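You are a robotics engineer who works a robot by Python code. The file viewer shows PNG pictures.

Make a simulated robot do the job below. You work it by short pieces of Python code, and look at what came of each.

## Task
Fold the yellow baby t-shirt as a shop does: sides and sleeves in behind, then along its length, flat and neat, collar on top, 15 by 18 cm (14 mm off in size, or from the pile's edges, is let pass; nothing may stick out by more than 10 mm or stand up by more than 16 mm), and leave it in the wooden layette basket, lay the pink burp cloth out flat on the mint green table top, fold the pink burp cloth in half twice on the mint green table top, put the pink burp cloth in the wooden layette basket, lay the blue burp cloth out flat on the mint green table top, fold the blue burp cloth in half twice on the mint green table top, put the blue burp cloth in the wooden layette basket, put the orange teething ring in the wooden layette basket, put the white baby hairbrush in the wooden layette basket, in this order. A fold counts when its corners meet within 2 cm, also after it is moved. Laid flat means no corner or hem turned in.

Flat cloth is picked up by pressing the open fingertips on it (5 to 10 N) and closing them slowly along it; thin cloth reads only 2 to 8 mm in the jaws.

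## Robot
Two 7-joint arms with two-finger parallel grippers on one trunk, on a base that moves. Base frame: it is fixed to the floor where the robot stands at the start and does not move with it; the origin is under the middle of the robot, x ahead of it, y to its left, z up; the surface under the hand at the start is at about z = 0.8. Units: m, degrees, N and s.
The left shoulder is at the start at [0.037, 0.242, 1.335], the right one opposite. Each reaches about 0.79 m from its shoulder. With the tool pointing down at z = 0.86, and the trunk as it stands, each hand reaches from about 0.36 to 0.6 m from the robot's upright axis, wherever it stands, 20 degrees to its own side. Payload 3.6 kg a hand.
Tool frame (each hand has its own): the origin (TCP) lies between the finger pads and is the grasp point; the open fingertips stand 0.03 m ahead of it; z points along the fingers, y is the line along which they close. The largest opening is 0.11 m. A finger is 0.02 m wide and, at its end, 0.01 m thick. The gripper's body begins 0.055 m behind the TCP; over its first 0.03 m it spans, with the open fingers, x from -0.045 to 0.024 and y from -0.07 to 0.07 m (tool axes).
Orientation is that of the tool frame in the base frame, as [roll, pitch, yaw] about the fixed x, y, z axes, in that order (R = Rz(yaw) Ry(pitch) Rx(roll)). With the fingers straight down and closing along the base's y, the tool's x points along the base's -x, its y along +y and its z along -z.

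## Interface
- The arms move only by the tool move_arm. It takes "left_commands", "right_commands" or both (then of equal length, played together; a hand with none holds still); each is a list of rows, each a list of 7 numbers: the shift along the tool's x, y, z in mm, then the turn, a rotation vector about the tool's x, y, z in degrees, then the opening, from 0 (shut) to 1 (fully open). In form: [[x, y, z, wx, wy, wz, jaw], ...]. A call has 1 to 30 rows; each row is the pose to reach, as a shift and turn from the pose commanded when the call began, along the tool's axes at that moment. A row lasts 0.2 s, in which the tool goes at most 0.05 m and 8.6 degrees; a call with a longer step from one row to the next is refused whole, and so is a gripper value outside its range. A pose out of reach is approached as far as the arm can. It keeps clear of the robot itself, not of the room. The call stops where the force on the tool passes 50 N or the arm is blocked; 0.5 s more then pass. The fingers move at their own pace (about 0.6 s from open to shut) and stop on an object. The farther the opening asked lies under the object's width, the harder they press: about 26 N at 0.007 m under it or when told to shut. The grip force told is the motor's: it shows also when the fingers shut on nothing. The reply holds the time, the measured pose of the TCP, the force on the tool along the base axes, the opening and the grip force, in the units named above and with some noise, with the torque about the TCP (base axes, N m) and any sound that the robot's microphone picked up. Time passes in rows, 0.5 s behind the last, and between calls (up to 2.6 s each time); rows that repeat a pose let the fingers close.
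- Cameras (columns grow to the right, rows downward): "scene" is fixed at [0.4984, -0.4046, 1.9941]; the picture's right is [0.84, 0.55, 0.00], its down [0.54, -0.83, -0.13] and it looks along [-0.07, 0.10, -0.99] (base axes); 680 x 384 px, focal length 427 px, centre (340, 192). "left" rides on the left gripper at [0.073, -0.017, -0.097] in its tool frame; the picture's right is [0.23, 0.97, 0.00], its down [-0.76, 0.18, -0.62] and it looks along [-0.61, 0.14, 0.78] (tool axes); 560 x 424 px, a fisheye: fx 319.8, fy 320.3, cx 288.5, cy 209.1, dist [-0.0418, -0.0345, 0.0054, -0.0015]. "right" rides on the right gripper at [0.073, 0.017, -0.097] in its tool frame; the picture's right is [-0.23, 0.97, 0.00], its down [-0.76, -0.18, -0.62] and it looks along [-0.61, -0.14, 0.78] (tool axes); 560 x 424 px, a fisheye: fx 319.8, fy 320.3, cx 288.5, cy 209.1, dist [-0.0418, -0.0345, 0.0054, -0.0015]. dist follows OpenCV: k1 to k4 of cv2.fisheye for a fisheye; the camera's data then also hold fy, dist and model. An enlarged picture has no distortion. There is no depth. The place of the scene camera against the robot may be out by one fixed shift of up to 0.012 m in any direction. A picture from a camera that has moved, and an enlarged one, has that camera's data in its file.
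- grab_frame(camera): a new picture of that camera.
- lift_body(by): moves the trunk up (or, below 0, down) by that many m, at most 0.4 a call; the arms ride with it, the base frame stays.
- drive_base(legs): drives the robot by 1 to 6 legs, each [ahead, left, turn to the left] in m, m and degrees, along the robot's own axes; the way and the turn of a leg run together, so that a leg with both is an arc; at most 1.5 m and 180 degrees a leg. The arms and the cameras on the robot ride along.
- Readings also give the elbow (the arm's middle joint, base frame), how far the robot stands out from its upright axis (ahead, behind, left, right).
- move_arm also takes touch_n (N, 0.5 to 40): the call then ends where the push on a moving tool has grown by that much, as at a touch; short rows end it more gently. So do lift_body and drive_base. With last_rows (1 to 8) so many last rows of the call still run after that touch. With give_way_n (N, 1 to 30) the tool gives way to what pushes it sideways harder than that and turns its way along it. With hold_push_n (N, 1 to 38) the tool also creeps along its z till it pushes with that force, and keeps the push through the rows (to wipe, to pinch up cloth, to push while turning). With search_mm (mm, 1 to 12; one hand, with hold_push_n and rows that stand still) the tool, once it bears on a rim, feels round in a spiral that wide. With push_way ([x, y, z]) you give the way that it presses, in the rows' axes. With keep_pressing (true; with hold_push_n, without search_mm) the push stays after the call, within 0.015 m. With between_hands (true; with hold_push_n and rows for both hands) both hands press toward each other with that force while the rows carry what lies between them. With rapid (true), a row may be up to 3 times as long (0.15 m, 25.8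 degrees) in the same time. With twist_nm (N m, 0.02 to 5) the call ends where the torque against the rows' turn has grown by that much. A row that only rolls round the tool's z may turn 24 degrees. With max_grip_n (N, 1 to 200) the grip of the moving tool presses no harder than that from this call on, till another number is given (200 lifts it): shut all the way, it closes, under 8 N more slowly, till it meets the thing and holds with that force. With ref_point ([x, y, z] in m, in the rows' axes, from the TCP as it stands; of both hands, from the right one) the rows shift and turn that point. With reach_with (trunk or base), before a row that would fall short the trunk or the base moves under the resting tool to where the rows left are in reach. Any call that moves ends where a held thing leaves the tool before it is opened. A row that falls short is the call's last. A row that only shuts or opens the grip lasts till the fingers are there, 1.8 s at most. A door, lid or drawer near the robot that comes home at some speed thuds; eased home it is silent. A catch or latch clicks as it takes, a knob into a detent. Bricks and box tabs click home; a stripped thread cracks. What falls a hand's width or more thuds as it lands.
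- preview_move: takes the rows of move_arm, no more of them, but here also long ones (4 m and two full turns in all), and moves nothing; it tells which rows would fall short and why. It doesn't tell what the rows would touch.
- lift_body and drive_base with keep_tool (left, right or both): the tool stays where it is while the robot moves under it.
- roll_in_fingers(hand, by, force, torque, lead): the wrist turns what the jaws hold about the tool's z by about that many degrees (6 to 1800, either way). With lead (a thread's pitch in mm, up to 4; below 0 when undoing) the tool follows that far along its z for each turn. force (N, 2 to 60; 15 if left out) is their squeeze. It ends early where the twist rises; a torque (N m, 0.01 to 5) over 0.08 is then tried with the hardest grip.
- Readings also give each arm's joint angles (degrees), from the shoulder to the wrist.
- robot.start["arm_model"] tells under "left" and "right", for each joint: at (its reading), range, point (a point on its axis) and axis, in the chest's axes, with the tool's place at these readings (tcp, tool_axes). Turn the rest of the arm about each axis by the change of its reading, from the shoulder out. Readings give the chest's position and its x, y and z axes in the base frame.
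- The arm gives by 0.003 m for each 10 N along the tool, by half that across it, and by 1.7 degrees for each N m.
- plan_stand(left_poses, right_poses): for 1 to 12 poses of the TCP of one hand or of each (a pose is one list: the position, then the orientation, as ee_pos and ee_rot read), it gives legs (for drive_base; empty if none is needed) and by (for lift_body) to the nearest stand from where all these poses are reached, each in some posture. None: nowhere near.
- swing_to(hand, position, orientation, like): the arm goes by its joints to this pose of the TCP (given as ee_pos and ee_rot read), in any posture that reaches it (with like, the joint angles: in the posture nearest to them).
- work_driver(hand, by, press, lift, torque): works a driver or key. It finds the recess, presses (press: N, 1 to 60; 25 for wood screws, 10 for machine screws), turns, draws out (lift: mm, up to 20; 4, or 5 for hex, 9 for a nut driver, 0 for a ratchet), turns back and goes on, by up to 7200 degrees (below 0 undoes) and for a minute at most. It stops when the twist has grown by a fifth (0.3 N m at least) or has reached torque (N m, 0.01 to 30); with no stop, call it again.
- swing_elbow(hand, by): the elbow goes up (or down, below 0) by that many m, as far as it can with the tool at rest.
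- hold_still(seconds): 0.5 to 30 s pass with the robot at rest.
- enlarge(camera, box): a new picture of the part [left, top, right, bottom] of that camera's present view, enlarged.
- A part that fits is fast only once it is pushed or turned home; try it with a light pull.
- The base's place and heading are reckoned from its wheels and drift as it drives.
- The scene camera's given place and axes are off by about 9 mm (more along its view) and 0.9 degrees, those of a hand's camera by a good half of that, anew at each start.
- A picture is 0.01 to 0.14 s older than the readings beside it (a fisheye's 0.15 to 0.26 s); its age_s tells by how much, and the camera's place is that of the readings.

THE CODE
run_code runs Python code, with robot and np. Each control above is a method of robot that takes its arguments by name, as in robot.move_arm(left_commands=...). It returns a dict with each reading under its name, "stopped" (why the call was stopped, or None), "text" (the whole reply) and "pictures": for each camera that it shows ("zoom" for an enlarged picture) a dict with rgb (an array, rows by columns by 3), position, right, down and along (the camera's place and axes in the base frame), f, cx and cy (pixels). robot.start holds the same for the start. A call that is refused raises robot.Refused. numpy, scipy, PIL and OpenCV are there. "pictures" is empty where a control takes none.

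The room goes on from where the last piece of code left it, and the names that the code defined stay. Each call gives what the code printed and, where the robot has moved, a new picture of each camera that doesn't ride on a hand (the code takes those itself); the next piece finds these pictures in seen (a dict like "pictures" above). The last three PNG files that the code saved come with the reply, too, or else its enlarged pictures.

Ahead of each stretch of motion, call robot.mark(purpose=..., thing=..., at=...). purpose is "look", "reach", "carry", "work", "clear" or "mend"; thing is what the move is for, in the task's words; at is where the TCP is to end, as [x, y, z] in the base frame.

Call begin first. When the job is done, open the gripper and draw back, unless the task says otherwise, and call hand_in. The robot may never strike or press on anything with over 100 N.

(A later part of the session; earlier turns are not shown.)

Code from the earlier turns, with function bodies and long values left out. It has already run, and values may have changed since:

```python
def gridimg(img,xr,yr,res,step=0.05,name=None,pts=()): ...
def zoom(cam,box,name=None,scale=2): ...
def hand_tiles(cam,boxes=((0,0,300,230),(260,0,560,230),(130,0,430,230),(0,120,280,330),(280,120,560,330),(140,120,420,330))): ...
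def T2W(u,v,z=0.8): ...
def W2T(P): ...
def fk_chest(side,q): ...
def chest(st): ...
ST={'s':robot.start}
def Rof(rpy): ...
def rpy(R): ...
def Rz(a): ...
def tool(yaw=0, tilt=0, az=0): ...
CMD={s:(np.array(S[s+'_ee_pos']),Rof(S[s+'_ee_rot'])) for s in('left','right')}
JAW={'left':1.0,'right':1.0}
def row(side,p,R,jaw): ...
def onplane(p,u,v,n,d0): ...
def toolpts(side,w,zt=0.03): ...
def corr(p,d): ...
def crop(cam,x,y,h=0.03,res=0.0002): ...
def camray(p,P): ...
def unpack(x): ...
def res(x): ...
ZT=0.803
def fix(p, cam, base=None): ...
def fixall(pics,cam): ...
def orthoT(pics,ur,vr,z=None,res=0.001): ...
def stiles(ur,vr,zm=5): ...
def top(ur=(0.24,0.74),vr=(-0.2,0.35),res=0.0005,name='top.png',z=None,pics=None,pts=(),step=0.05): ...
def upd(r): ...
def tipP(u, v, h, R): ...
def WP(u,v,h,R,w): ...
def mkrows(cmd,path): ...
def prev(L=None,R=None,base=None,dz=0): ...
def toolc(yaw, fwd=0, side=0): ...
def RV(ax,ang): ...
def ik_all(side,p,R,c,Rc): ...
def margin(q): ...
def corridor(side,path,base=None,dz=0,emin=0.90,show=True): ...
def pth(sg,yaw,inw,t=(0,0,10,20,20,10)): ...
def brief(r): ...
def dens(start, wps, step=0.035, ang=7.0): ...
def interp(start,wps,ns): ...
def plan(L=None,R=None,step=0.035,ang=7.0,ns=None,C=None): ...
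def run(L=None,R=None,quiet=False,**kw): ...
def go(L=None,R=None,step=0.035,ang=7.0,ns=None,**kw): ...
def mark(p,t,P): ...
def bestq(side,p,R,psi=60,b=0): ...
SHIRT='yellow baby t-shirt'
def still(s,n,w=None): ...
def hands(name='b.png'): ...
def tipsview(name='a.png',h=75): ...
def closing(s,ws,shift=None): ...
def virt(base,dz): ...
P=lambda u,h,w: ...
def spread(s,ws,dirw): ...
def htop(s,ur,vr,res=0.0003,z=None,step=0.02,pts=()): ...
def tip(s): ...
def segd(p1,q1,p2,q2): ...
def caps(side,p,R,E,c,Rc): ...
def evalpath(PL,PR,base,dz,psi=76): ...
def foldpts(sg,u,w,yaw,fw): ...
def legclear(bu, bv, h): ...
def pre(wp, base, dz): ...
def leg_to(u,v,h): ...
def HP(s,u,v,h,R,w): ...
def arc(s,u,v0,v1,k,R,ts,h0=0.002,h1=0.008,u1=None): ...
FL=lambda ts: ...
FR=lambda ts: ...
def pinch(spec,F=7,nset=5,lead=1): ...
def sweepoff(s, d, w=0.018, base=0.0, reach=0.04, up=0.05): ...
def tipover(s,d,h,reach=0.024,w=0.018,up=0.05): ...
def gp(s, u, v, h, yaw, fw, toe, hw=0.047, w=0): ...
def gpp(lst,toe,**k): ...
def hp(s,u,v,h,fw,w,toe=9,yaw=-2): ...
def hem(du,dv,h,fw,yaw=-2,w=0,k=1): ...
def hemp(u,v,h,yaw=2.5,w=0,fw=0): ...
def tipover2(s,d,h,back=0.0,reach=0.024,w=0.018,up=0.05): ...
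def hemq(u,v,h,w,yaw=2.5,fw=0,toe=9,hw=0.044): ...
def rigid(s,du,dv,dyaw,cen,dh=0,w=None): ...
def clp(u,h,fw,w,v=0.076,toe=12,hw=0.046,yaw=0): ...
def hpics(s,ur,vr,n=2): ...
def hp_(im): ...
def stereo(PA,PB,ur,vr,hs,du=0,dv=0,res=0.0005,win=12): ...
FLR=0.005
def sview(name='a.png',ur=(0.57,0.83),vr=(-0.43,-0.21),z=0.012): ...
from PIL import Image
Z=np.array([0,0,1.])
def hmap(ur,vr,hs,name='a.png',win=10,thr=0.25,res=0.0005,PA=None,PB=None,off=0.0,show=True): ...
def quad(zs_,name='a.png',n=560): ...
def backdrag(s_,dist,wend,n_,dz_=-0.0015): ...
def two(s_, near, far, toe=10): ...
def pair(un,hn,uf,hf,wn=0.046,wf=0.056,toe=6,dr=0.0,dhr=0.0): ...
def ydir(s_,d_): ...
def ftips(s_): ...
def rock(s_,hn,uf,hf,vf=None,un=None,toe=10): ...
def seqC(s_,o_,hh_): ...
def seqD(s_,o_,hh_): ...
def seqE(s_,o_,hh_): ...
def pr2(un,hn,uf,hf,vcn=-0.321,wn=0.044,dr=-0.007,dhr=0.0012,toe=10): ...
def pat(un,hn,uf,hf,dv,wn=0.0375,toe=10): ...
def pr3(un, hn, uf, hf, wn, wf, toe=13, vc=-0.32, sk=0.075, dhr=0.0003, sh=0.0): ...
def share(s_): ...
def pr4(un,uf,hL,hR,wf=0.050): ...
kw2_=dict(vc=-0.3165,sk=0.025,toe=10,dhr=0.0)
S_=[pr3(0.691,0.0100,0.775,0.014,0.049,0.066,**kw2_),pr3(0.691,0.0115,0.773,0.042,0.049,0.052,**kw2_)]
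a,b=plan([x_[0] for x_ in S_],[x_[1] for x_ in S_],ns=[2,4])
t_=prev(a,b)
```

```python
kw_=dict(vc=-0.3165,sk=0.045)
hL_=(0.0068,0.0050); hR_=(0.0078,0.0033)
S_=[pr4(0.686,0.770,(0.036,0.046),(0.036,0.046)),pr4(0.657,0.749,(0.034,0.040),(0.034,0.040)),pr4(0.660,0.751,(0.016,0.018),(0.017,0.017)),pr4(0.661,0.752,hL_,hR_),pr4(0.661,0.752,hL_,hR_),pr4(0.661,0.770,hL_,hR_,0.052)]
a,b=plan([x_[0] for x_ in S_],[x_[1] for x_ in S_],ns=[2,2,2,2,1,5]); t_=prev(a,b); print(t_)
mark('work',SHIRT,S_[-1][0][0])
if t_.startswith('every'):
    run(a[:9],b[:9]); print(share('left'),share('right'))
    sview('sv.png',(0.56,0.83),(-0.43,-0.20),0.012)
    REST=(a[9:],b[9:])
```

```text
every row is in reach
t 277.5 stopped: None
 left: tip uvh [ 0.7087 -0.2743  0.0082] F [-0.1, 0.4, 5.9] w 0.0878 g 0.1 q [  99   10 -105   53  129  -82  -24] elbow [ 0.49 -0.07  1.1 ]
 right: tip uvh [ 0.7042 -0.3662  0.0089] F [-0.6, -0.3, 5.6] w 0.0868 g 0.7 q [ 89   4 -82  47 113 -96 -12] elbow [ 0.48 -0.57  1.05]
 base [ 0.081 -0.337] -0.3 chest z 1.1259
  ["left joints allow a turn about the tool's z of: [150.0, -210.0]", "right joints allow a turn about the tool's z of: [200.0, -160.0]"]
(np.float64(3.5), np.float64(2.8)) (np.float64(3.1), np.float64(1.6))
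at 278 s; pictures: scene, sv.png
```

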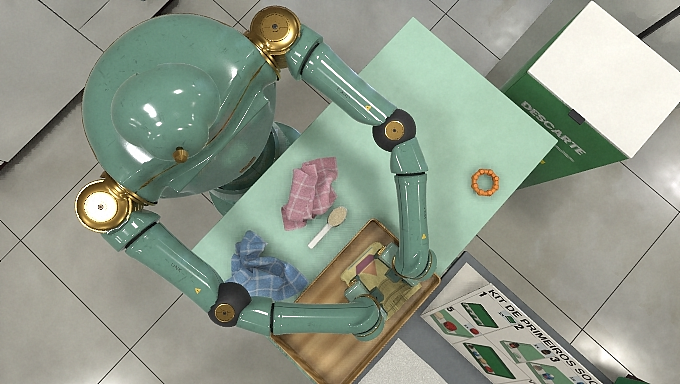

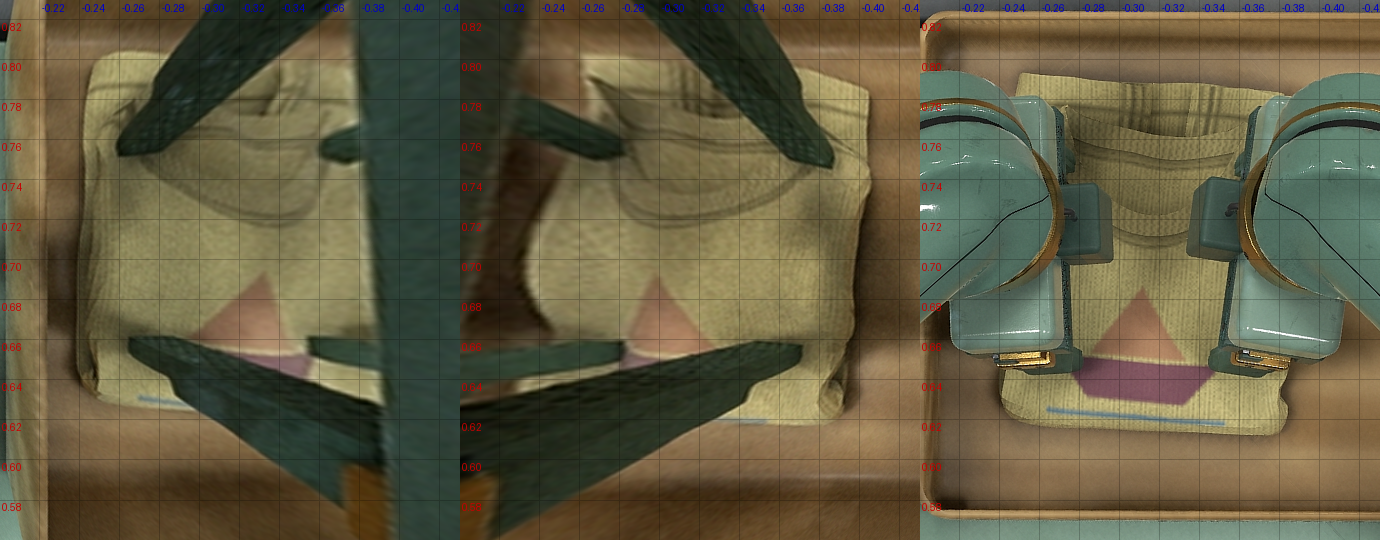

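```python
hL_=(0.0058,0.0050); hR_=(0.0066,0.0031)
S_=[pr4(0.661,0.752,hL_,hR_),pr4(0.661,0.768,hL_,hR_,0.052)]
a,b=plan([x_[0] for x_ in S_],[x_[1] for x_ in S_],ns=[1,4]); run(a,b); print(share('left'),share('right'))
sview('sv.png',(0.56,0.83),(-0.43,-0.20),0.012); hands()
```

```text
t 279.1 stopped: None
 left: tip uvh [ 0.7153 -0.274   0.0072] F [-2.6, -0.2, 8.4] w 0.1038 g 0.0 q [  98    9 -105   49  129  -83  -25] elbow [ 0.49 -0.08  1.09]
 right: tip uvh [ 0.7114 -0.3678  0.0081] F [-2.3, 0.6, 7.8] w 0.1034 g 0.2 q [ 89   3 -81  43 113 -96 -15] elbow [ 0.48 -0.57  1.06]
 base [ 0.081 -0.337] -0.3 chest z 1.126
  ["left joints allow a turn about the tool's z of: [150.0, -210.0]", "right joints allow a turn about the tool's z of: [200.0, -160.0]"]
(np.float64(6.2), np.float64(2.6)) (np.float64(5.2), np.float64(1.7))
at 279 s; pictures: scene, sv.png, b.png
```

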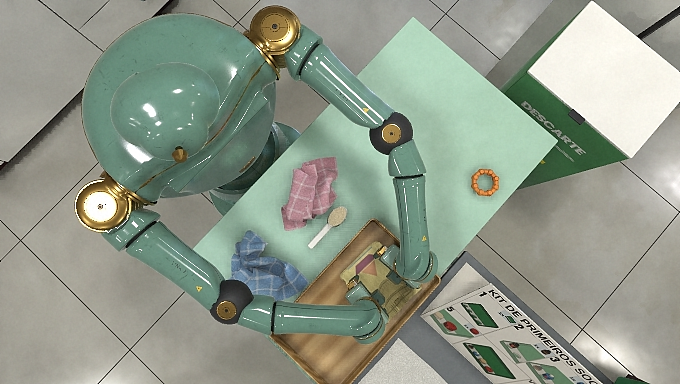

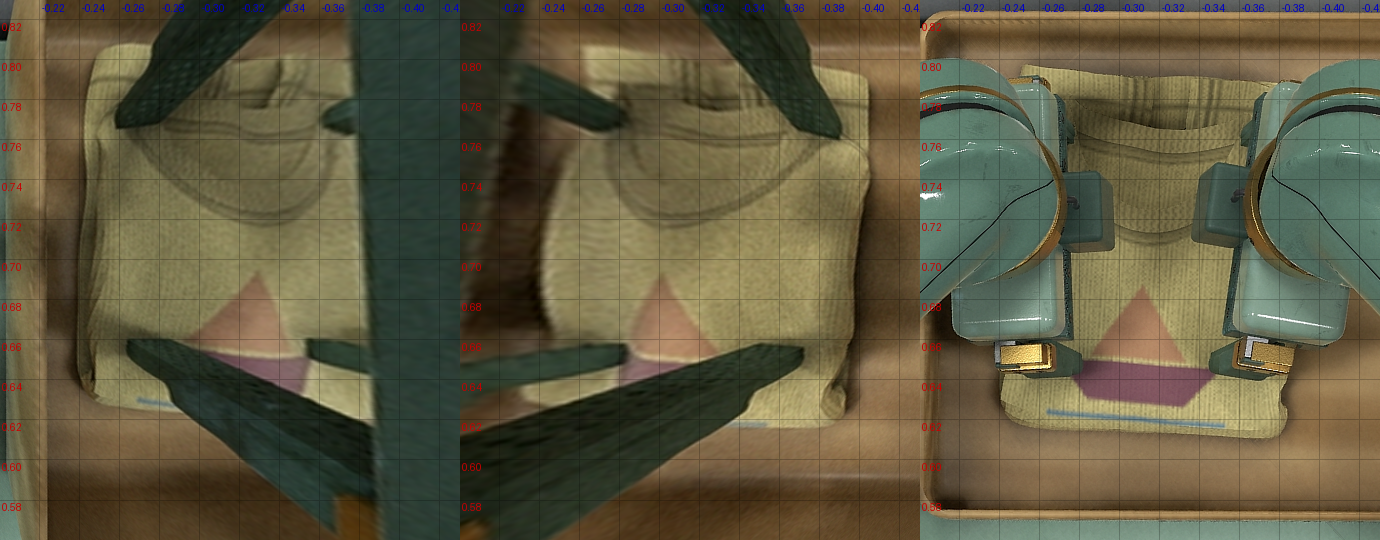

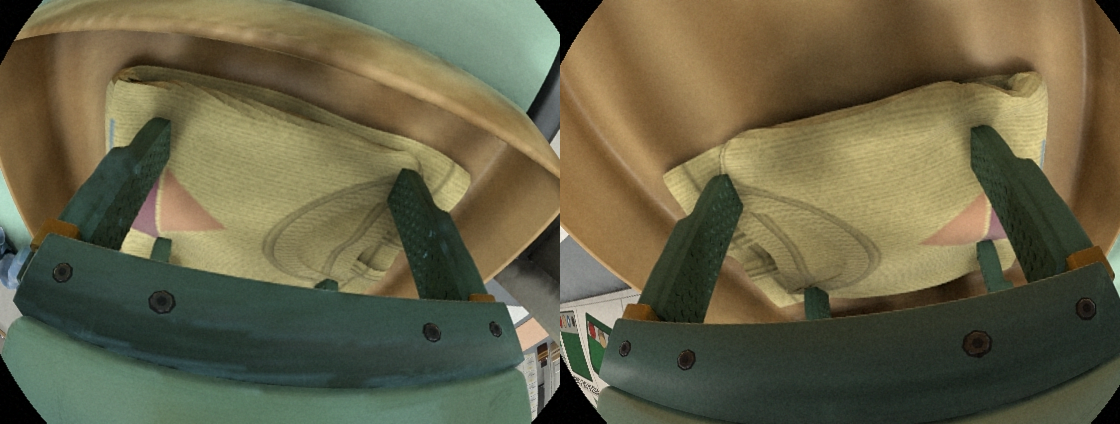

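```python
kw_=dict(vc=-0.3165,sk=0.05)
S_=[pr4(0.658,0.765,(0.030,0.026),(0.030,0.026)),pr4(0.637,0.749,(0.030,0.020),(0.030,0.019)),pr4(0.637,0.749,(0.0160,0.0046),(0.0165,0.0032)),
    pr4(0.646,0.749,(0.0122,0.0046),(0.0128,0.0032)),pr4(0.654,0.749,(0.0098,0.0046),(0.0104,0.0032)),pr4(0.656,0.749,(0.0060,0.0050),(0.0067,0.0032))]
a,b=plan([x_[0] for x_ in S_],[x_[1] for x_ in S_],ns=[2,2,3,2,2,2]); t_=prev(a,b); print(t_)
mark('work',SHIRT,S_[-1][0][0])
if t_.startswith('every'):
    run(a,b); print(share('left'),share('right'))
    sview('sv.png',(0.56,0.83),(-0.43,-0.20),0.012); hands()
```

```text
every row is in reach
t 282.4 stopped: None
 left: tip uvh [ 0.706  -0.2745  0.0074] F [-1.7, -0.3, 12.0] w 0.0877 g 0.2 q [  99   11 -106   55  128  -80  -24] elbow [ 0.49 -0.06  1.1 ]
 right: tip uvh [ 0.7008 -0.3667  0.0073] F [-0.8, 0.2, 10.6] w 0.0884 g 1.3 q [ 89   6 -84  50 113 -94 -11] elbow [ 0.48 -0.58  1.06]
 base [ 0.081 -0.337] -0.3 chest z 1.1258
  ["left joints allow a turn about the tool's z of: [150.0, -210.0]", "right joints allow a turn about the tool's z of: [190.0, -160.0]"]
(np.float64(8.9), np.float64(3.5)) (np.float64(6.4), np.float64(3.3))
at 282 s; pictures: scene, sv.png, b.png
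```

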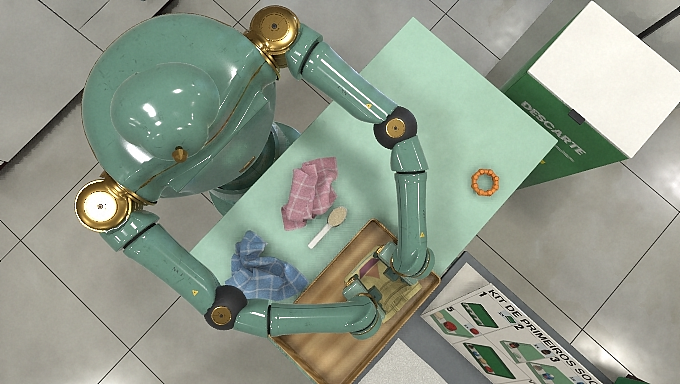

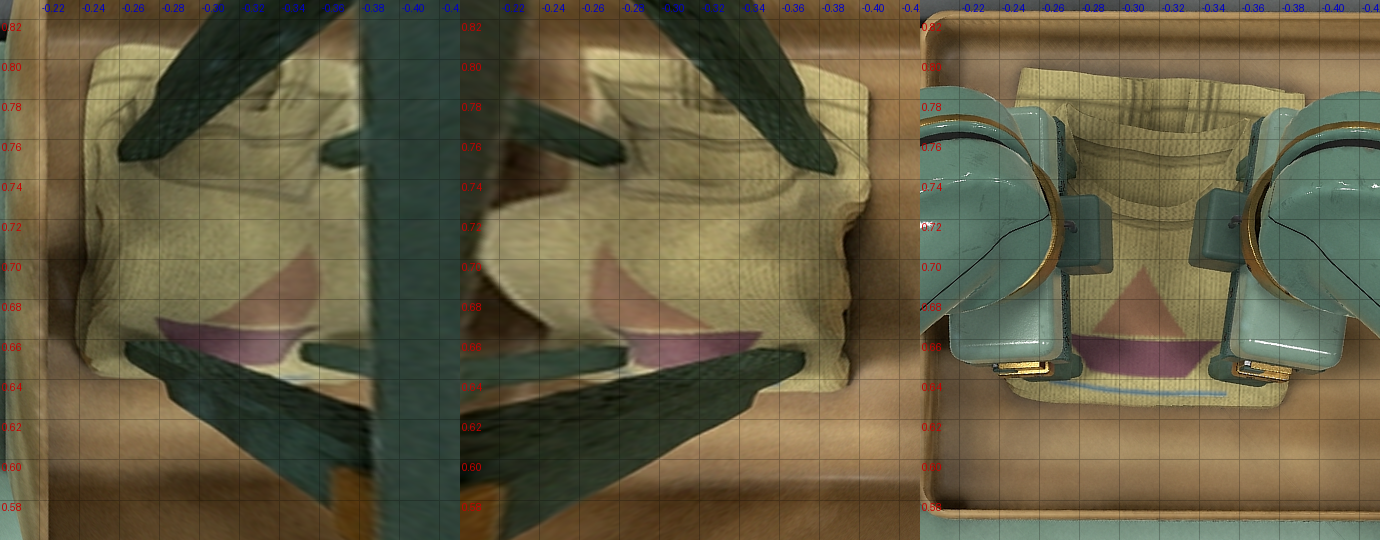

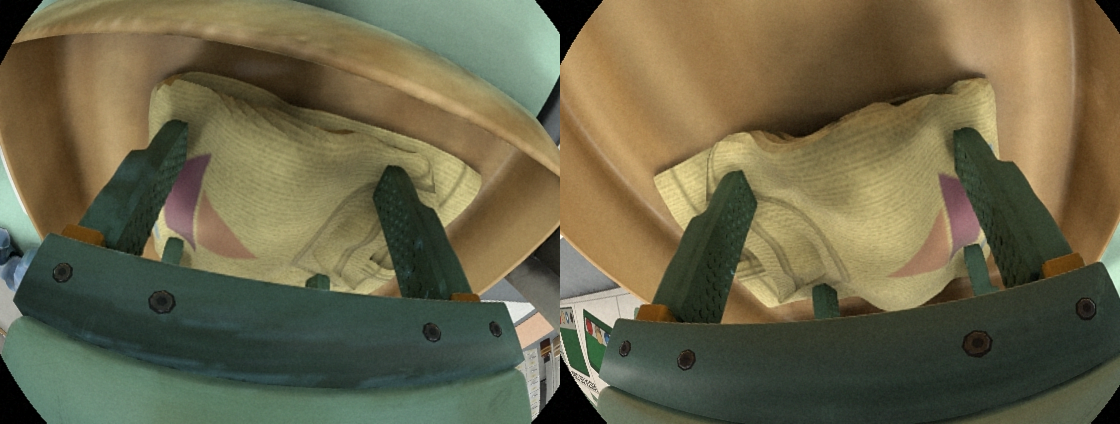

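```python
hL_=(0.0064,0.0048); hR_=(0.0069,0.0031)
S_=[pr4(0.641,0.749,hL_,hR_),pr4(0.641,0.754,hL_,hR_,0.051)]
a,b=plan([x_[0] for x_ in S_],[x_[1] for x_ in S_],ns=[4,2]); 
mark('work',SHIRT,S_[-1][0][0]); run(a,b); print(share('left'),share('right'))
sview('sv.png',(0.56,0.83),(-0.43,-0.20),0.012); hands()
```

```text
t 284.1 stopped: None
 left: tip uvh [ 0.7003 -0.2744  0.0069] F [0.6, -1.0, 13.8] w 0.1086 g 0.0 q [  99   12 -106   57  128  -80  -23] elbow [ 0.48 -0.06  1.1 ]
 right: tip uvh [ 0.6953 -0.3667  0.0071] F [-1.1, 0.2, 11.6] w 0.1092 g 0.2 q [ 89   7 -84  53 113 -94 -10] elbow [ 0.48 -0.59  1.05]
 base [ 0.081 -0.337] -0.3 chest z 1.1257
  ["left joints allow a turn about the tool's z of: [150.0, -210.0]", "right joints allow a turn about the tool's z of: [190.0, -160.0]"]
(np.float64(7.1), np.float64(7.1)) (np.float64(5.2), np.float64(5.5))
at 284 s; pictures: scene, sv.png, b.png
```

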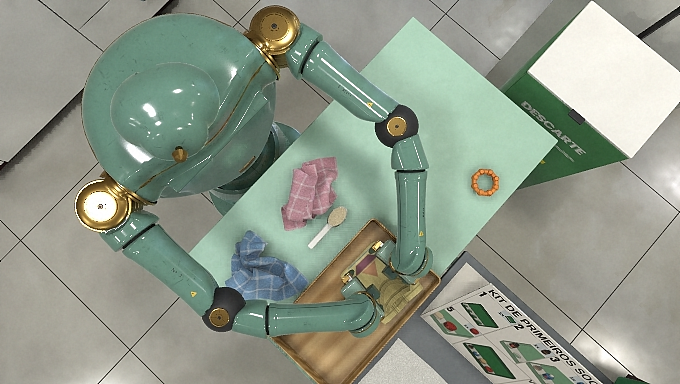

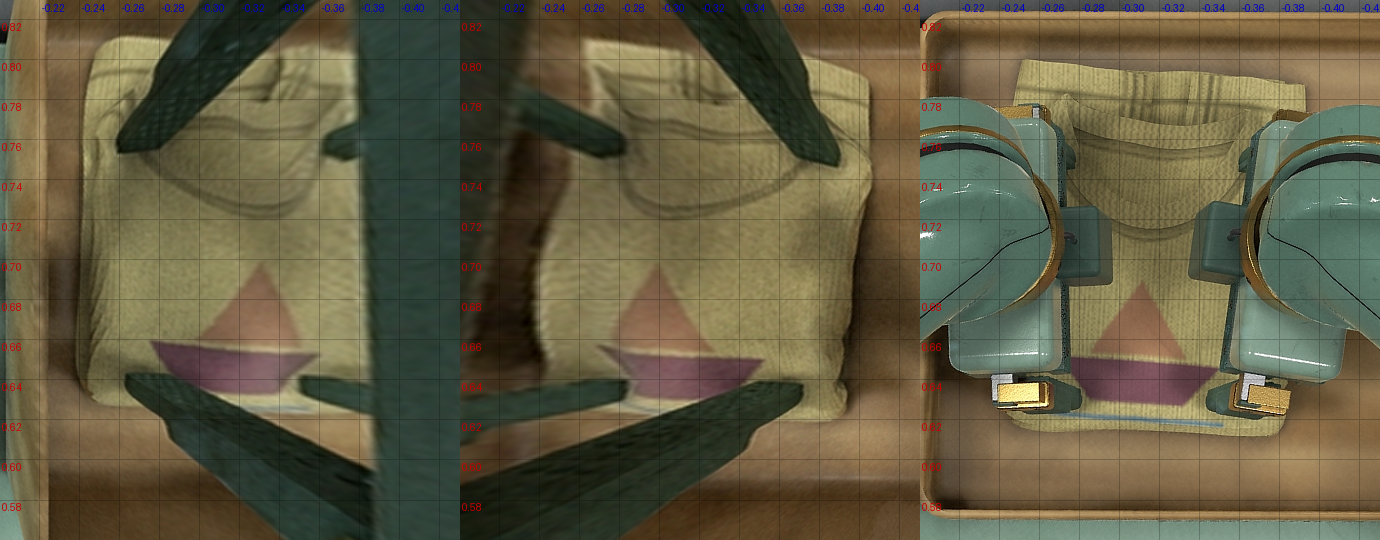

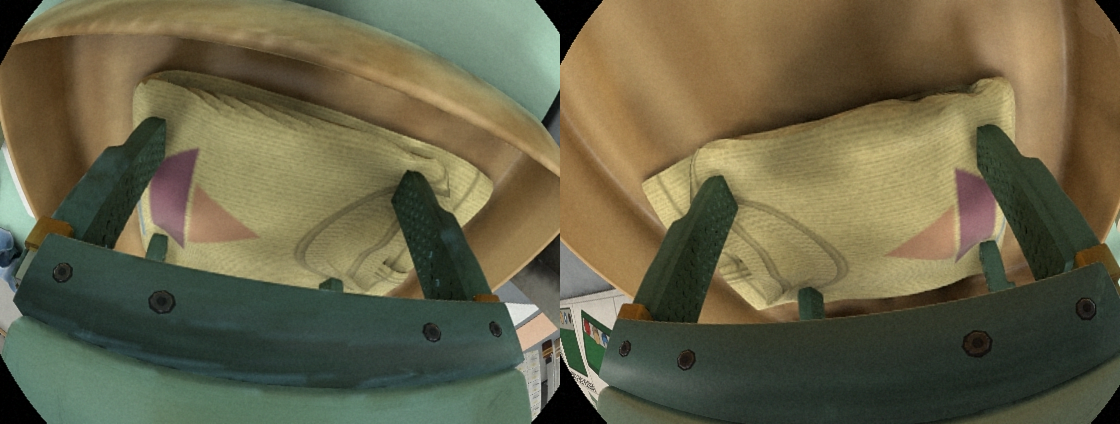

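```python
ur=(0.28,0.56); vr=(-0.43,-0.11)
PP=stiles(ur,vr,6)
gridimg(orthoT(PP,ur,vr,ZT+0.008,0.00025),ur,vr,0.00025,step=0.02,name='a.png')
```

```text
at 284 s; pictures: a.png
```

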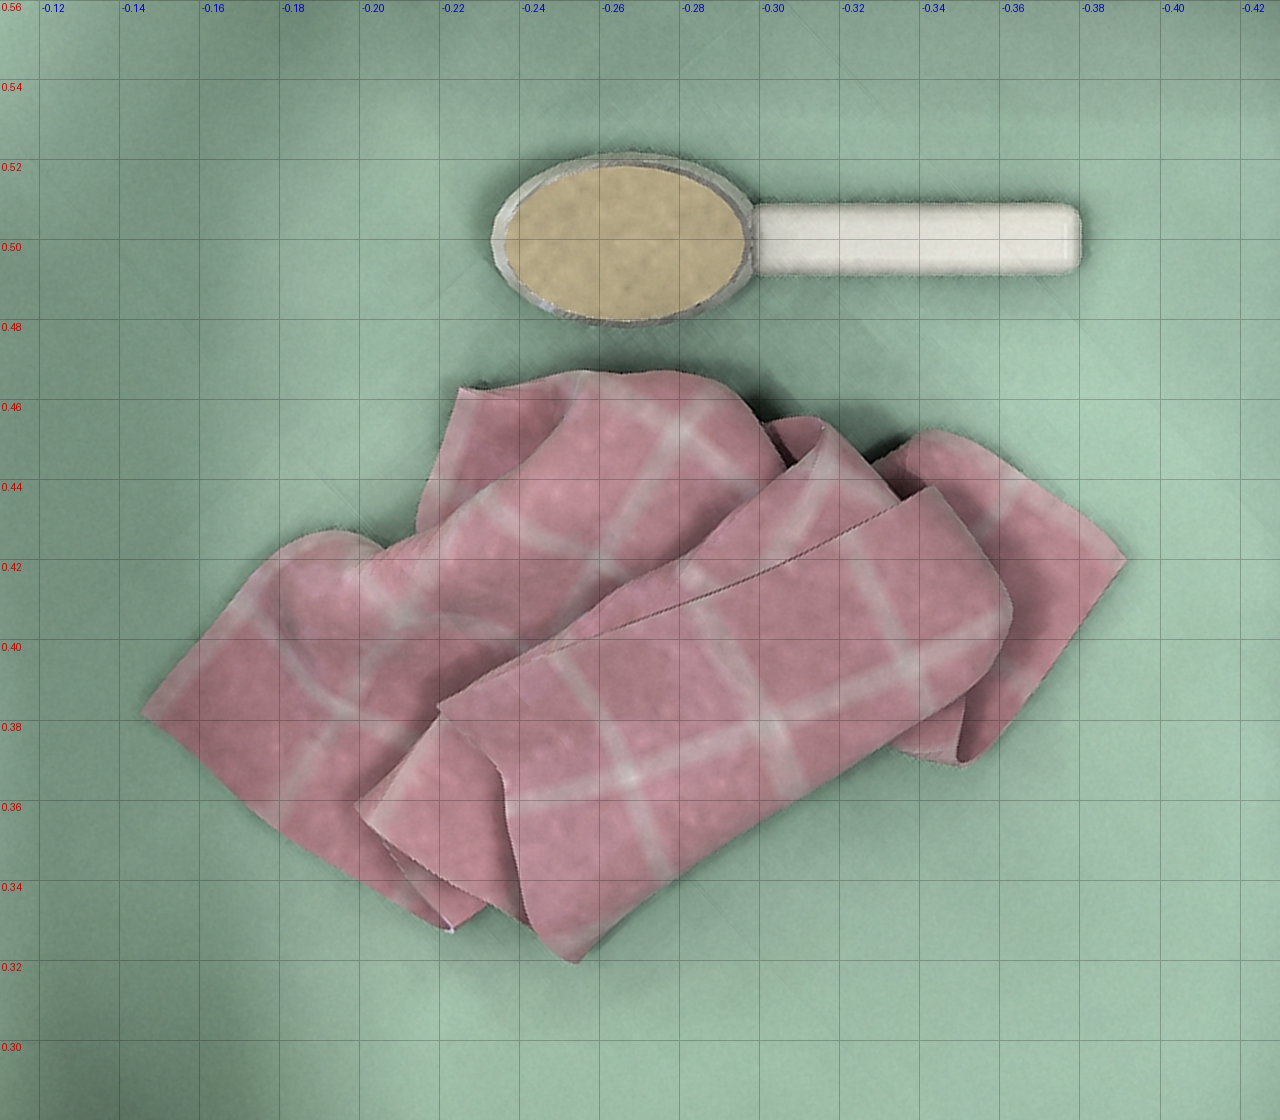

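```python
def both(f_,*a_,**k_): return [f_('left',*a_,**k_),f_('right',*a_,**k_)]
def cor(s_,u_,v_,h_,hw_,lean=0,toe=0,yaw=0,w=0):
    # hands holding the two far corners, closing along each corner's bisector; lean>0 points the fingers forward
    sg_=1 if s_=='left' else -1; Q_=Rz(yaw); R_=Q_@toolc(-45*sg_,lean,-sg_*toe); o_=Q_[:2,:2]@np.array([0,sg_*hw_])
    return HP(s_,u_+o_[0],v_+o_[1],h_,R_,w)
def test(base,dz,vcl):
    o_={}
    o_['pinC']=evalpath([HP('left',0.385,-0.172,0,toolc(6,10,0),0)],[HP('right',0.46,-0.21,0.1,toolc(110,0,20),0)],base,dz)
    o_['pinE']=evalpath([HP('left',0.33,0.03,0.03,toolc(-8,0,0),0)],[HP('right',0.45,-0.16,0,toolc(85,0,0),0)],base,dz)
    P_=[both(cor,u_,vcl,h_,0.115,l_) for u_,h_,l_ in((0.36,0.30,-10),(0.36,0.24,-10),(0.48,0.12,-5),(0.60,0.0,0))]
    o_['lay']=evalpath([x_[0] for x_ in P_],[x_[1] for x_ in P_],base,dz)
    P_=[clp(u_,h_,0,0,v=vcl,toe=0,hw=hw_,yaw=y_) for u_,h_,hw_,y_ in((0.485,0,0.12,0),(0.52,0.17,0.12,20),(0.44,0,0.12,45))]
    o_['f1']=evalpath([x_[0] for x_ in P_],[x_[1] for x_ in P_],base,dz)
    P_=[clp(u_,h_,0,0,v=vcl,toe=8,hw=hw_,yaw=y_) for u_,h_,hw_,y_ in((0.49,0,0.05,-45),(0.55,0.17,0.05,-20),(0.44,0,0.05,0))]
    o_['f2']=evalpath([x_[0] for x_ in P_],[x_[1] for x_ in P_],base,dz)
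    return o_
for bu_ in(-0.12,-0.07,-0.02):
    for dz_ in(0,0.07,0.14):
        print(bu_,dz_,{k_:tuple(float(y_) for y_ in x_) for k_,x_ in test((bu_,-0.07,0),dz_,-0.04).items()})
```

```text
-0.12 0 {'pinC': (16.0, 0.005, 71.0, 0.211), 'pinE': (34.0, 0.072, 74.0, 0.178), 'lay': (-99.0, 0.0, 0.0, 0.0), 'f1': (-99.0, 0.0, 0.0, 0.0), 'f2': (-99.0, 0.0, 0.0, 0.0)}
-0.12 0.07 {'pinC': (12.0, 0.005, 58.0, 0.238), 'pinE': (36.0, 0.072, 60.0, 0.201), 'lay': (-99.0, 0.0, 0.0, 0.0), 'f1': (-99.0, 0.0, 0.0, 0.0), 'f2': (-99.0, 0.0, 0.0, 0.0)}
-0.12 0.14 {'pinC': (3.0, 0.005, 32.0, 0.254), 'pinE': (24.0, 0.072, 33.0, 0.217), 'lay': (-99.0, 0.0, 0.0, 0.0), 'f1': (-99.0, 0.0, 0.0, 0.0), 'f2': (-99.0, 0.0, 0.0, 0.0)}
-0.07 0 {'pinC': (18.0, 0.005, 83.0, 0.164), 'pinE': (24.0, 0.072, 89.0, 0.132), 'lay': (-99.0, 0.0, 0.0, 0.0), 'f1': (29.0, 0.116, 50.0, 0.175), 'f2': (30.0, 0.031, 44.0, 0.234)}
-0.07 0.07 {'pinC': (16.0, 0.005, 72.0, 0.19), 'pinE': (32.0, 0.072, 77.0, 0.154), 'lay': (-99.0, 0.0, 0.0, 0.0), 'f1': (24.0, 0.116, 41.0, 0.201), 'f2': (23.0, 0.031, 31.0, 0.262)}
-0.07 0.14 {'pinC': (11.0, 0.005, 55.0, 0.206), 'pinE': (36.0, 0.072, 60.0, 0.17), 'lay': (-99.0, 0.0, 0.0, 0.0), 'f1': (-99.0, 0.0, 0.0, 0.0), 'f2': (-99.0, 0.0, 0.0, 0.0)}
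-0.02 0 {'pinC': (18.0, 0.005, 93.0, 0.117), 'pinE': (14.0, 0.072, 102.0, 0.086), 'lay': (-4.0, 0.072, 53.0, 0.119), 'f1': (19.0, 0.116, 71.0, 0.128), 'f2': (33.0, 0.031, 68.0, 0.186)}
-0.02 0.07 {'pinC': (18.0, 0.005, 83.0, 0.143), 'pinE': (22.0, 0.072, 91.0, 0.108), 'lay': (2.0, 0.072, 28.0, 0.136), 'f1': (29.0, 0.116, 65.0, 0.154), 'f2': (36.0, 0.031, 60.0, 0.213)}
-0.02 0.14 {'pinC': (15.0, 0.005, 69.0, 0.159), 'pinE': (34.0, 0.072, 77.0, 0.123), 'lay': (-99.0, 0.0, 0.0, 0.0), 'f1': (25.0, 0.116, 43.0, 0.172), 'f2': (24.0, 0.031, 34.0, 0.23)}
at 284 s; pictures: none, as the robot has not moved
```

```python
for bu_,dz_ in((-0.04,0),(-0.04,0.05),(0.0,0.05),(0.0,0.10)):
    print('base',bu_,dz_)
    for u_,h_ in((0.38,0.30),(0.38,0.24),(0.48,0.12),(0.60,0.0)):
        print('  ',u_,h_,[(l_,)+tuple(float(y_) for y_ in evalpath(*[[x_] for x_ in both(cor,u_,-0.04,h_,0.115,l_,t_)],(bu_,-0.06,0),dz_))[::2] for l_,t_ in((-10,0),(0,0),(15,0),(30,0),(0,20),(15,20),(30,20))])
```

```text
base -0.04 0
   0.38 0.3 [(-10, -5.0, 97.0), (0, -2.0, 105.0), (15, 9.0, 117.0), (30, 12.0, 128.0), (0, 9.0, 112.0), (15, 19.0, 123.0), (30, 7.0, 135.0)]
   0.38 0.24 [(-10, 1.0, 103.0), (0, 10.0, 111.0), (15, 17.0, 123.0), (30, 5.0, 135.0), (0, 20.0, 118.0), (15, 13.0, 129.0), (30, 1.0, 141.0)]
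   0.48 0.12 [(-10, 25.0, 82.0), (0, 36.0, 93.0), (15, 33.0, 108.0), (30, 21.0, 120.0), (0, 40.0, 98.0), (15, 30.0, 112.0), (30, 19.0, 123.0)]
   0.6 0.0 [(-10, -99.0, 0.0), (0, 29.0, 43.0), (15, 40.0, 69.0), (30, 46.0, 85.0), (0, 40.0, 51.0), (15, 50.0, 73.0), (30, 55.0, 87.0)]
base -0.04 0.05
   0.38 0.3 [(-10, -1.0, 99.0), (0, 10.0, 108.0), (15, 20.0, 120.0), (30, 8.0, 132.0), (0, 18.0, 114.0), (15, 16.0, 126.0), (30, 5.0, 138.0)]
   0.38 0.24 [(-10, 11.0, 103.0), (0, 22.0, 112.0), (15, 16.0, 124.0), (30, 4.0, 136.0), (0, 24.0, 118.0), (15, 12.0, 130.0), (30, 1.0, 141.0)]
   0.48 0.12 [(-10, 34.0, 77.0), (0, 45.0, 89.0), (15, 37.0, 104.0), (30, 25.0, 116.0), (0, 48.0, 94.0), (15, 35.0, 108.0), (30, 24.0, 119.0)]
   0.6 0.0 [(-10, -99.0, 0.0), (0, 14.0, 16.0), (15, 36.0, 59.0), (30, 42.0, 75.0), (0, 31.0, 33.0), (15, 45.0, 62.0), (30, 52.0, 77.0)]
base 0.0 0.05
   0.38 0.3 [(-10, -2.0, 108.0), (0, 7.0, 116.0), (15, 13.0, 127.0), (30, 2.0, 138.0), (0, 18.0, 123.0), (15, 8.0, 134.0), (30, -3.0, 145.0)]
   0.38 0.24 [(-10, 11.0, 113.0), (0, 20.0, 121.0), (15, 8.0, 132.0), (30, -3.0, 142.0), (0, 15.0, 127.0), (15, 4.0, 138.0), (30, -7.0, 149.0)]
   0.48 0.12 [(-10, 33.0, 90.0), (0, 41.0, 100.0), (15, 27.0, 113.0), (30, 17.0, 124.0), (0, 38.0, 105.0), (15, 25.0, 118.0), (30, 15.0, 128.0)]
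   0.6 0.0 [(-10, 17.0, 19.0), (0, 33.0, 52.0), (15, 42.0, 74.0), (30, 46.0, 87.0), (0, 43.0, 57.0), (15, 52.0, 77.0), (30, 53.0, 89.0)]
base 0.0 0.1
   0.38 0.3 [(-10, 9.0, 109.0), (0, 19.0, 117.0), (15, 11.0, 129.0), (30, 0.0, 140.0), (0, 19.0, 124.0), (15, 7.0, 135.0), (30, -4.0, 146.0)]
   0.38 0.24 [(-10, 21.0, 112.0), (0, 20.0, 120.0), (15, 8.0, 132.0), (30, -2.0, 142.0), (0, 17.0, 126.0), (15, 5.0, 137.0), (30, -6.0, 147.0)]
   0.48 0.12 [(-10, 41.0, 84.0), (0, 46.0, 95.0), (15, 32.0, 108.0), (30, 22.0, 118.0), (0, 43.0, 99.0), (15, 31.0, 112.0), (30, 21.0, 121.0)]
   0.6 0.0 [(-10, -99.0, 0.0), (0, 24.0, 32.0), (15, 37.0, 62.0), (30, 43.0, 76.0), (0, 35.0, 40.0), (15, 46.0, 65.0), (30, 52.0, 78.0)]
at 284 s; pictures: none, as the robot has not moved
```

```python
PINK='pink burp cloth'; BLUE='blue burp cloth'
P0_=[(CMD[s_][0]+0.04*Z,CMD[s_][1],JAW[s_]) for s_ in('left','right')]
P1_=clp(0.665,0.11,5,0.06,v=-0.32,toe=8,hw=0.07)
a,b=plan([P0_[0],P1_[0]],[P0_[1],P1_[1]],ns=[2,2]); print(prev(a,b))
mark('clear',SHIRT,P1_[0][0]); run(a,b)
SHL=hpics('left',(0.6,0.81),(-0.41,-0.23),2); SHR=hpics('right',(0.6,0.81),(-0.41,-0.23),2); hands('b.png')
mark('reach',PINK,T2W(0.385,-0.172,ZT+0.03))
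upd(robot.drive_base(legs=[leg_to(-0.01,-0.08,0)])); r_=upd(robot.lift_body(by=0.05)); brief(r_)
top((0.25,0.85),(-0.66,0.0),0.0005,'top.png')
```

```text
every row is in reach
!!  left off by 0.0069
!!  right off by 0.0049
t 286.1 stopped: None
 left: tip uvh [ 0.6654 -0.2497  0.0983] F [0.1, -0.3, -0.3] w 0.0604 g 0.1 q [ 114   23 -108   83  126  -82  -10] elbow [0.47 0.   1.17]
 right: tip uvh [ 0.6651 -0.3901  0.1016] F [-0.4, -0.1, 0.9] w 0.0596 g 0.1 q [  98   18  -83   79  117 -103    1] elbow [ 0.48 -0.65  1.1 ]
 base [ 0.081 -0.337] -0.3 chest z 1.1241
  ["left joints allow a turn about the tool's z of: [180.0, -210.0]", "right joints allow a turn about the tool's z of: [210.0, -180.0]"]
t 289.8 stopped: None
 left: tip uvh [0.5733 0.0117 0.1469] F [0.2, -0.1, 0.2] w 0.0604 g 0.2 q [ 97  23 -87  77 119 -99  -6] elbow [0.36 0.26 1.16]
 right: tip uvh [ 0.5738 -0.1295  0.1504] F [0.1, 0.1, 1.0] w 0.0596 g 0.0 q [  92   16  -79   72  116 -106   -2] elbow [ 0.37 -0.38  1.14]
 base [-0.013 -0.08 ] 0.3 chest z 1.1745
at 290 s; pictures: scene, b.png, top.png
```

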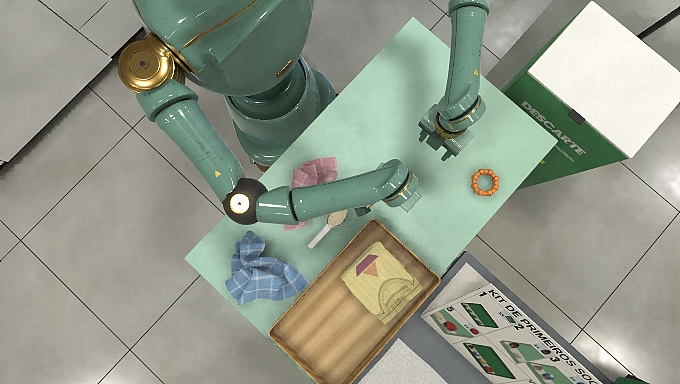

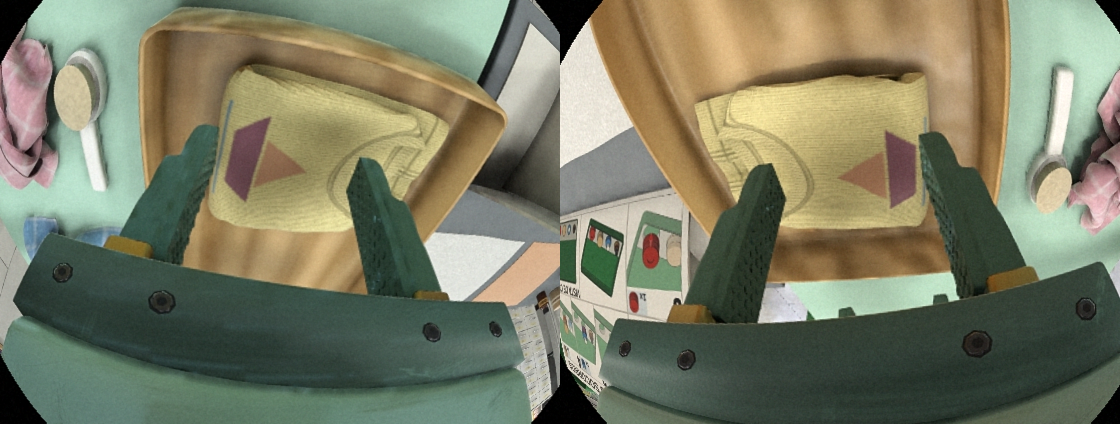

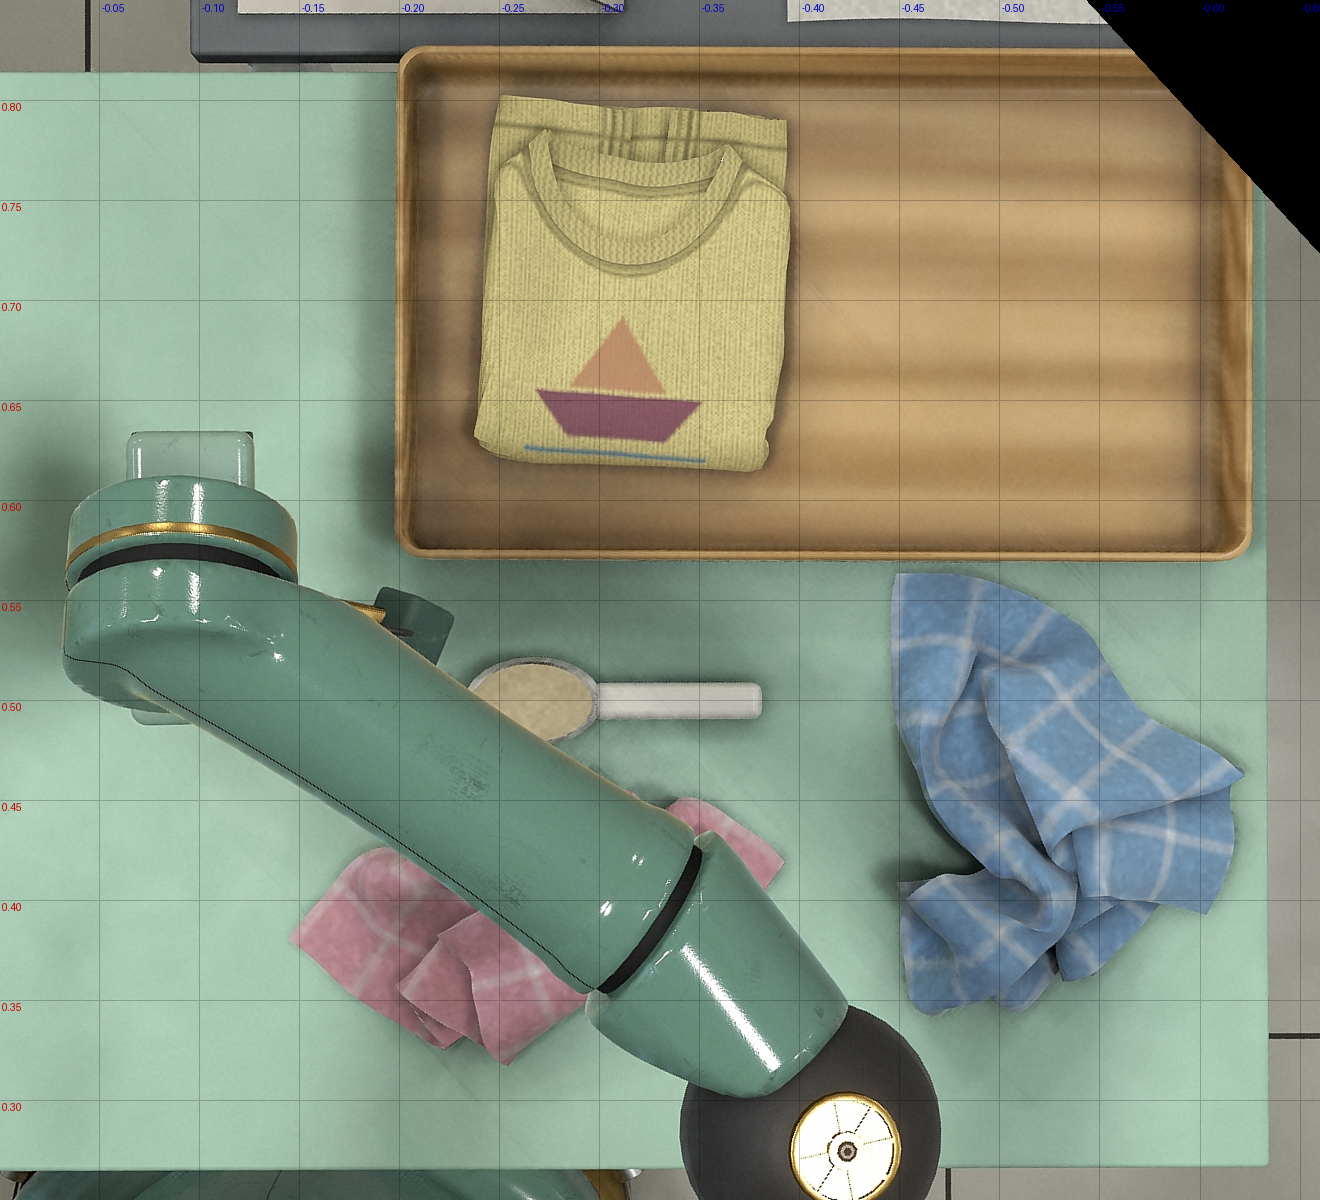

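```python
ur=(0.60,0.82); vr=(-0.41,-0.225)
Image.fromarray(np.hstack([np.array(gridimg(orthoT(P_,ur,vr,ZT+0.012,0.0003),ur,vr,0.0003,step=0.02)) for P_ in(SHL,SHR)])).save('b.png')
Hm,Sc=hmap((0.60,0.82),(-0.41,-0.23),np.arange(-0.002,0.04,0.001),thr=0.35,PA=SHL,PB=SHR)
```

```text
du -0.002 0.121
     -24 -25 -26 -27 -28 -29 -30 -31 -32 -33 -34 -35 -36 -37 -38 -39 -40
0.81   .   .   .   .   .   .   .  26  27   .   .   .   .   .   .   .   .
0.80   .   .   .   .   .   .   .   .   .   .   4   4   .   .   .   8   .
0.79   .   .   .   .   .   .   .   .   .   .   .   .   .   .   .   .   .
0.78   .   .   .   .   .   .   .   .   .   .   .   .   .   .   .   .   .
0.77  26   .   .   .   .   .   .   .   .   .   .   .   .   .   .   .   .
0.76  26   .   .   .   .   .   .   .   .   .   .   .   .   .   .   .   .
0.75  10  10   .  17   .   .   .   .   .   .   .   .  19   .   .   .  10
0.74  11  11   .   .  18   .   .   .   .   .   .   .  12  12   .   .   .
0.73  12  11   .   .  19  20   .   .   .   .  13  13  12   .   .   .   .
0.72  13  13   .   .   .   .  23   .   .   .  14   .   .   .   .   .   .
0.71  14  14   .   .   .   .   .   .   .   .   .   .   .   .   .  18  17
0.70  14  14   .   .   .   .   .   .   .   .   .   .   .   .   .   .  17
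0.69  15  15   .   .   .   .   .  23  25   .   .   .   .   .   .   .  17
0.68  15  15   .   .   .   .  24  23  25  25   .   .   .   .   .   .  18
0.67  14  14   .   .   .   .   .   .   .   .   .   .   .   .   .  20  19
0.66  14  20   .   .   .  39  39  39  39   .   .   .   .   .   .  20  20
0.65  20  20   .  24  24  24   .  39  39   .   .  24   .   .   .  21   .
0.64  19  19   .   .  24   .   .  39  38   .  22  23   .   .  21  21   .
0.63  18  18  19   .   .   .   .  36   .   .   .   .   .   .   .   .   .
0.62   .   .   .   .   .   .   .   .   .   .   .   .   .   6   .   .   .
0.61   .   .   .  25   .   .   .   .   .   .   .   .   .   7   .   .   .
at 290 s; pictures: b.png, a.png
```

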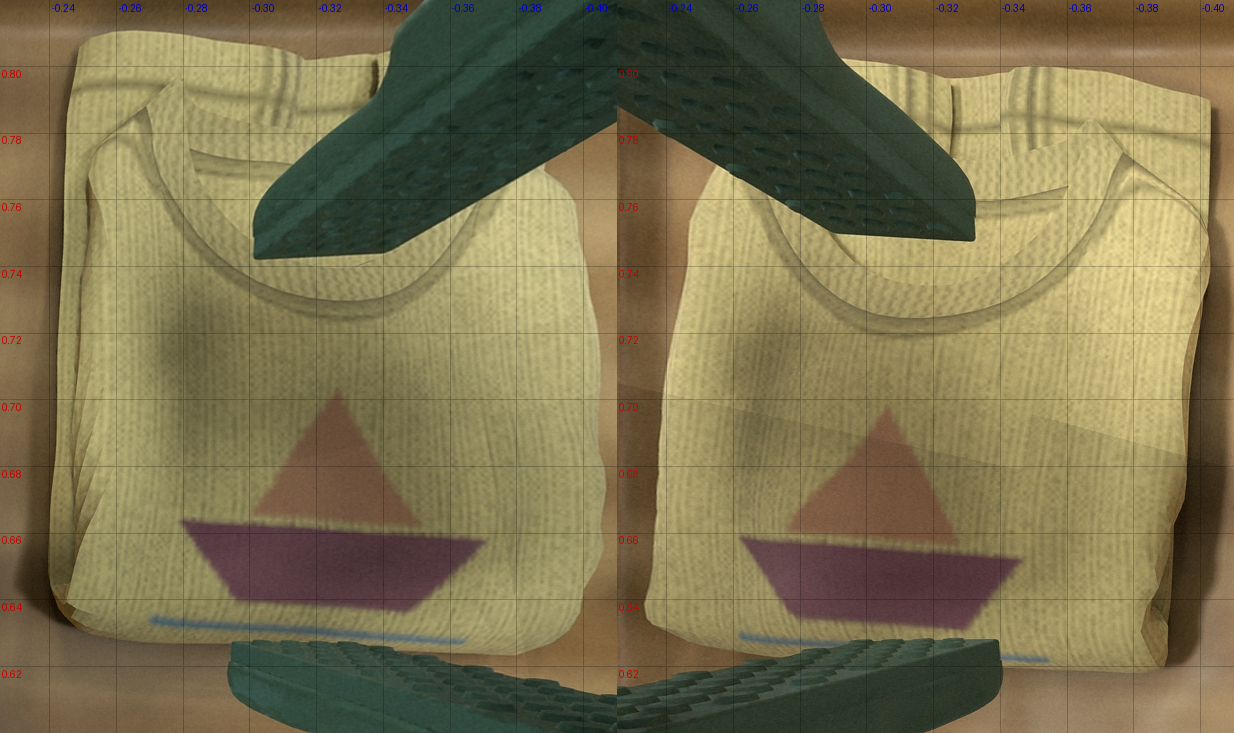

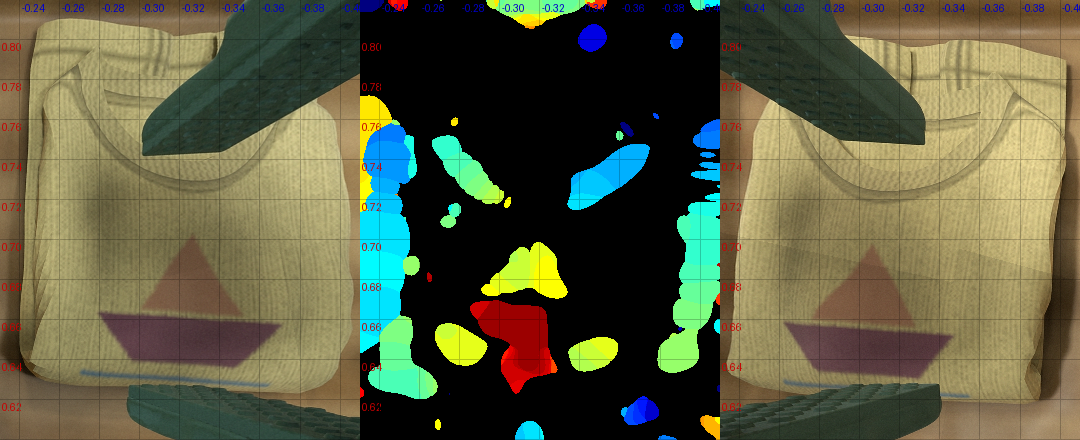

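```python
brief(ST['s'])
BB=(0.081,-0.337,0)
def shp(u_,h_,fw_,w_,hw_=0.052,vc=-0.327,yaw=-4,toe=8): return clp(u_,FLR+h_,fw_,w_,v=vc,toe=toe,hw=hw_,yaw=yaw)
for nm_,x_ in(('hover',shp(0.760,0.05,8,0.03)),('pinch',shp(0.768,0.006,6,0.03)),('apex',shp(0.665,0.185,8,0)),('back',shp(0.64,0.155,8,0)),('mid',shp(0.735,0.105,10,0)),('land',shp(0.779,0.008,12,0))):
    print(nm_,evalpath([x_[0]],[x_[1]],BB,-0.05),prev([x_[0]],[x_[1]],BB,-0.05)[:60] if False else '')
top((0.56,0.85),(-0.43,-0.19),0.0003,'top.png',step=0.02)
```

```text
t 289.8 stopped: None
 left: tip uvh [0.5733 0.0117 0.1469] F [0.2, -0.1, 0.2] w 0.0604 g 0.2 q [ 97  23 -87  77 119 -99  -6] elbow [0.36 0.26 1.16]
 right: tip uvh [ 0.5738 -0.1295  0.1504] F [0.1, 0.1, 1.0] w 0.0596 g 0.0 q [  92   16  -79   72  116 -106   -2] elbow [ 0.37 -0.38  1.14]
 base [-0.013 -0.08 ] 0.3 chest z 1.1745
hover (25, np.float64(0.035), 39, np.float64(0.368)) 
pinch (-99, 0, 0, 0) 
apex (40, np.float64(0.035), 80, np.float64(0.263)) 
back (43, np.float64(0.035), 88, np.float64(0.242)) 
mid (33, np.float64(0.035), 59, np.float64(0.333)) 
land (21, np.float64(0.035), 30, np.float64(0.378))
at 290 s; pictures: top.png
```

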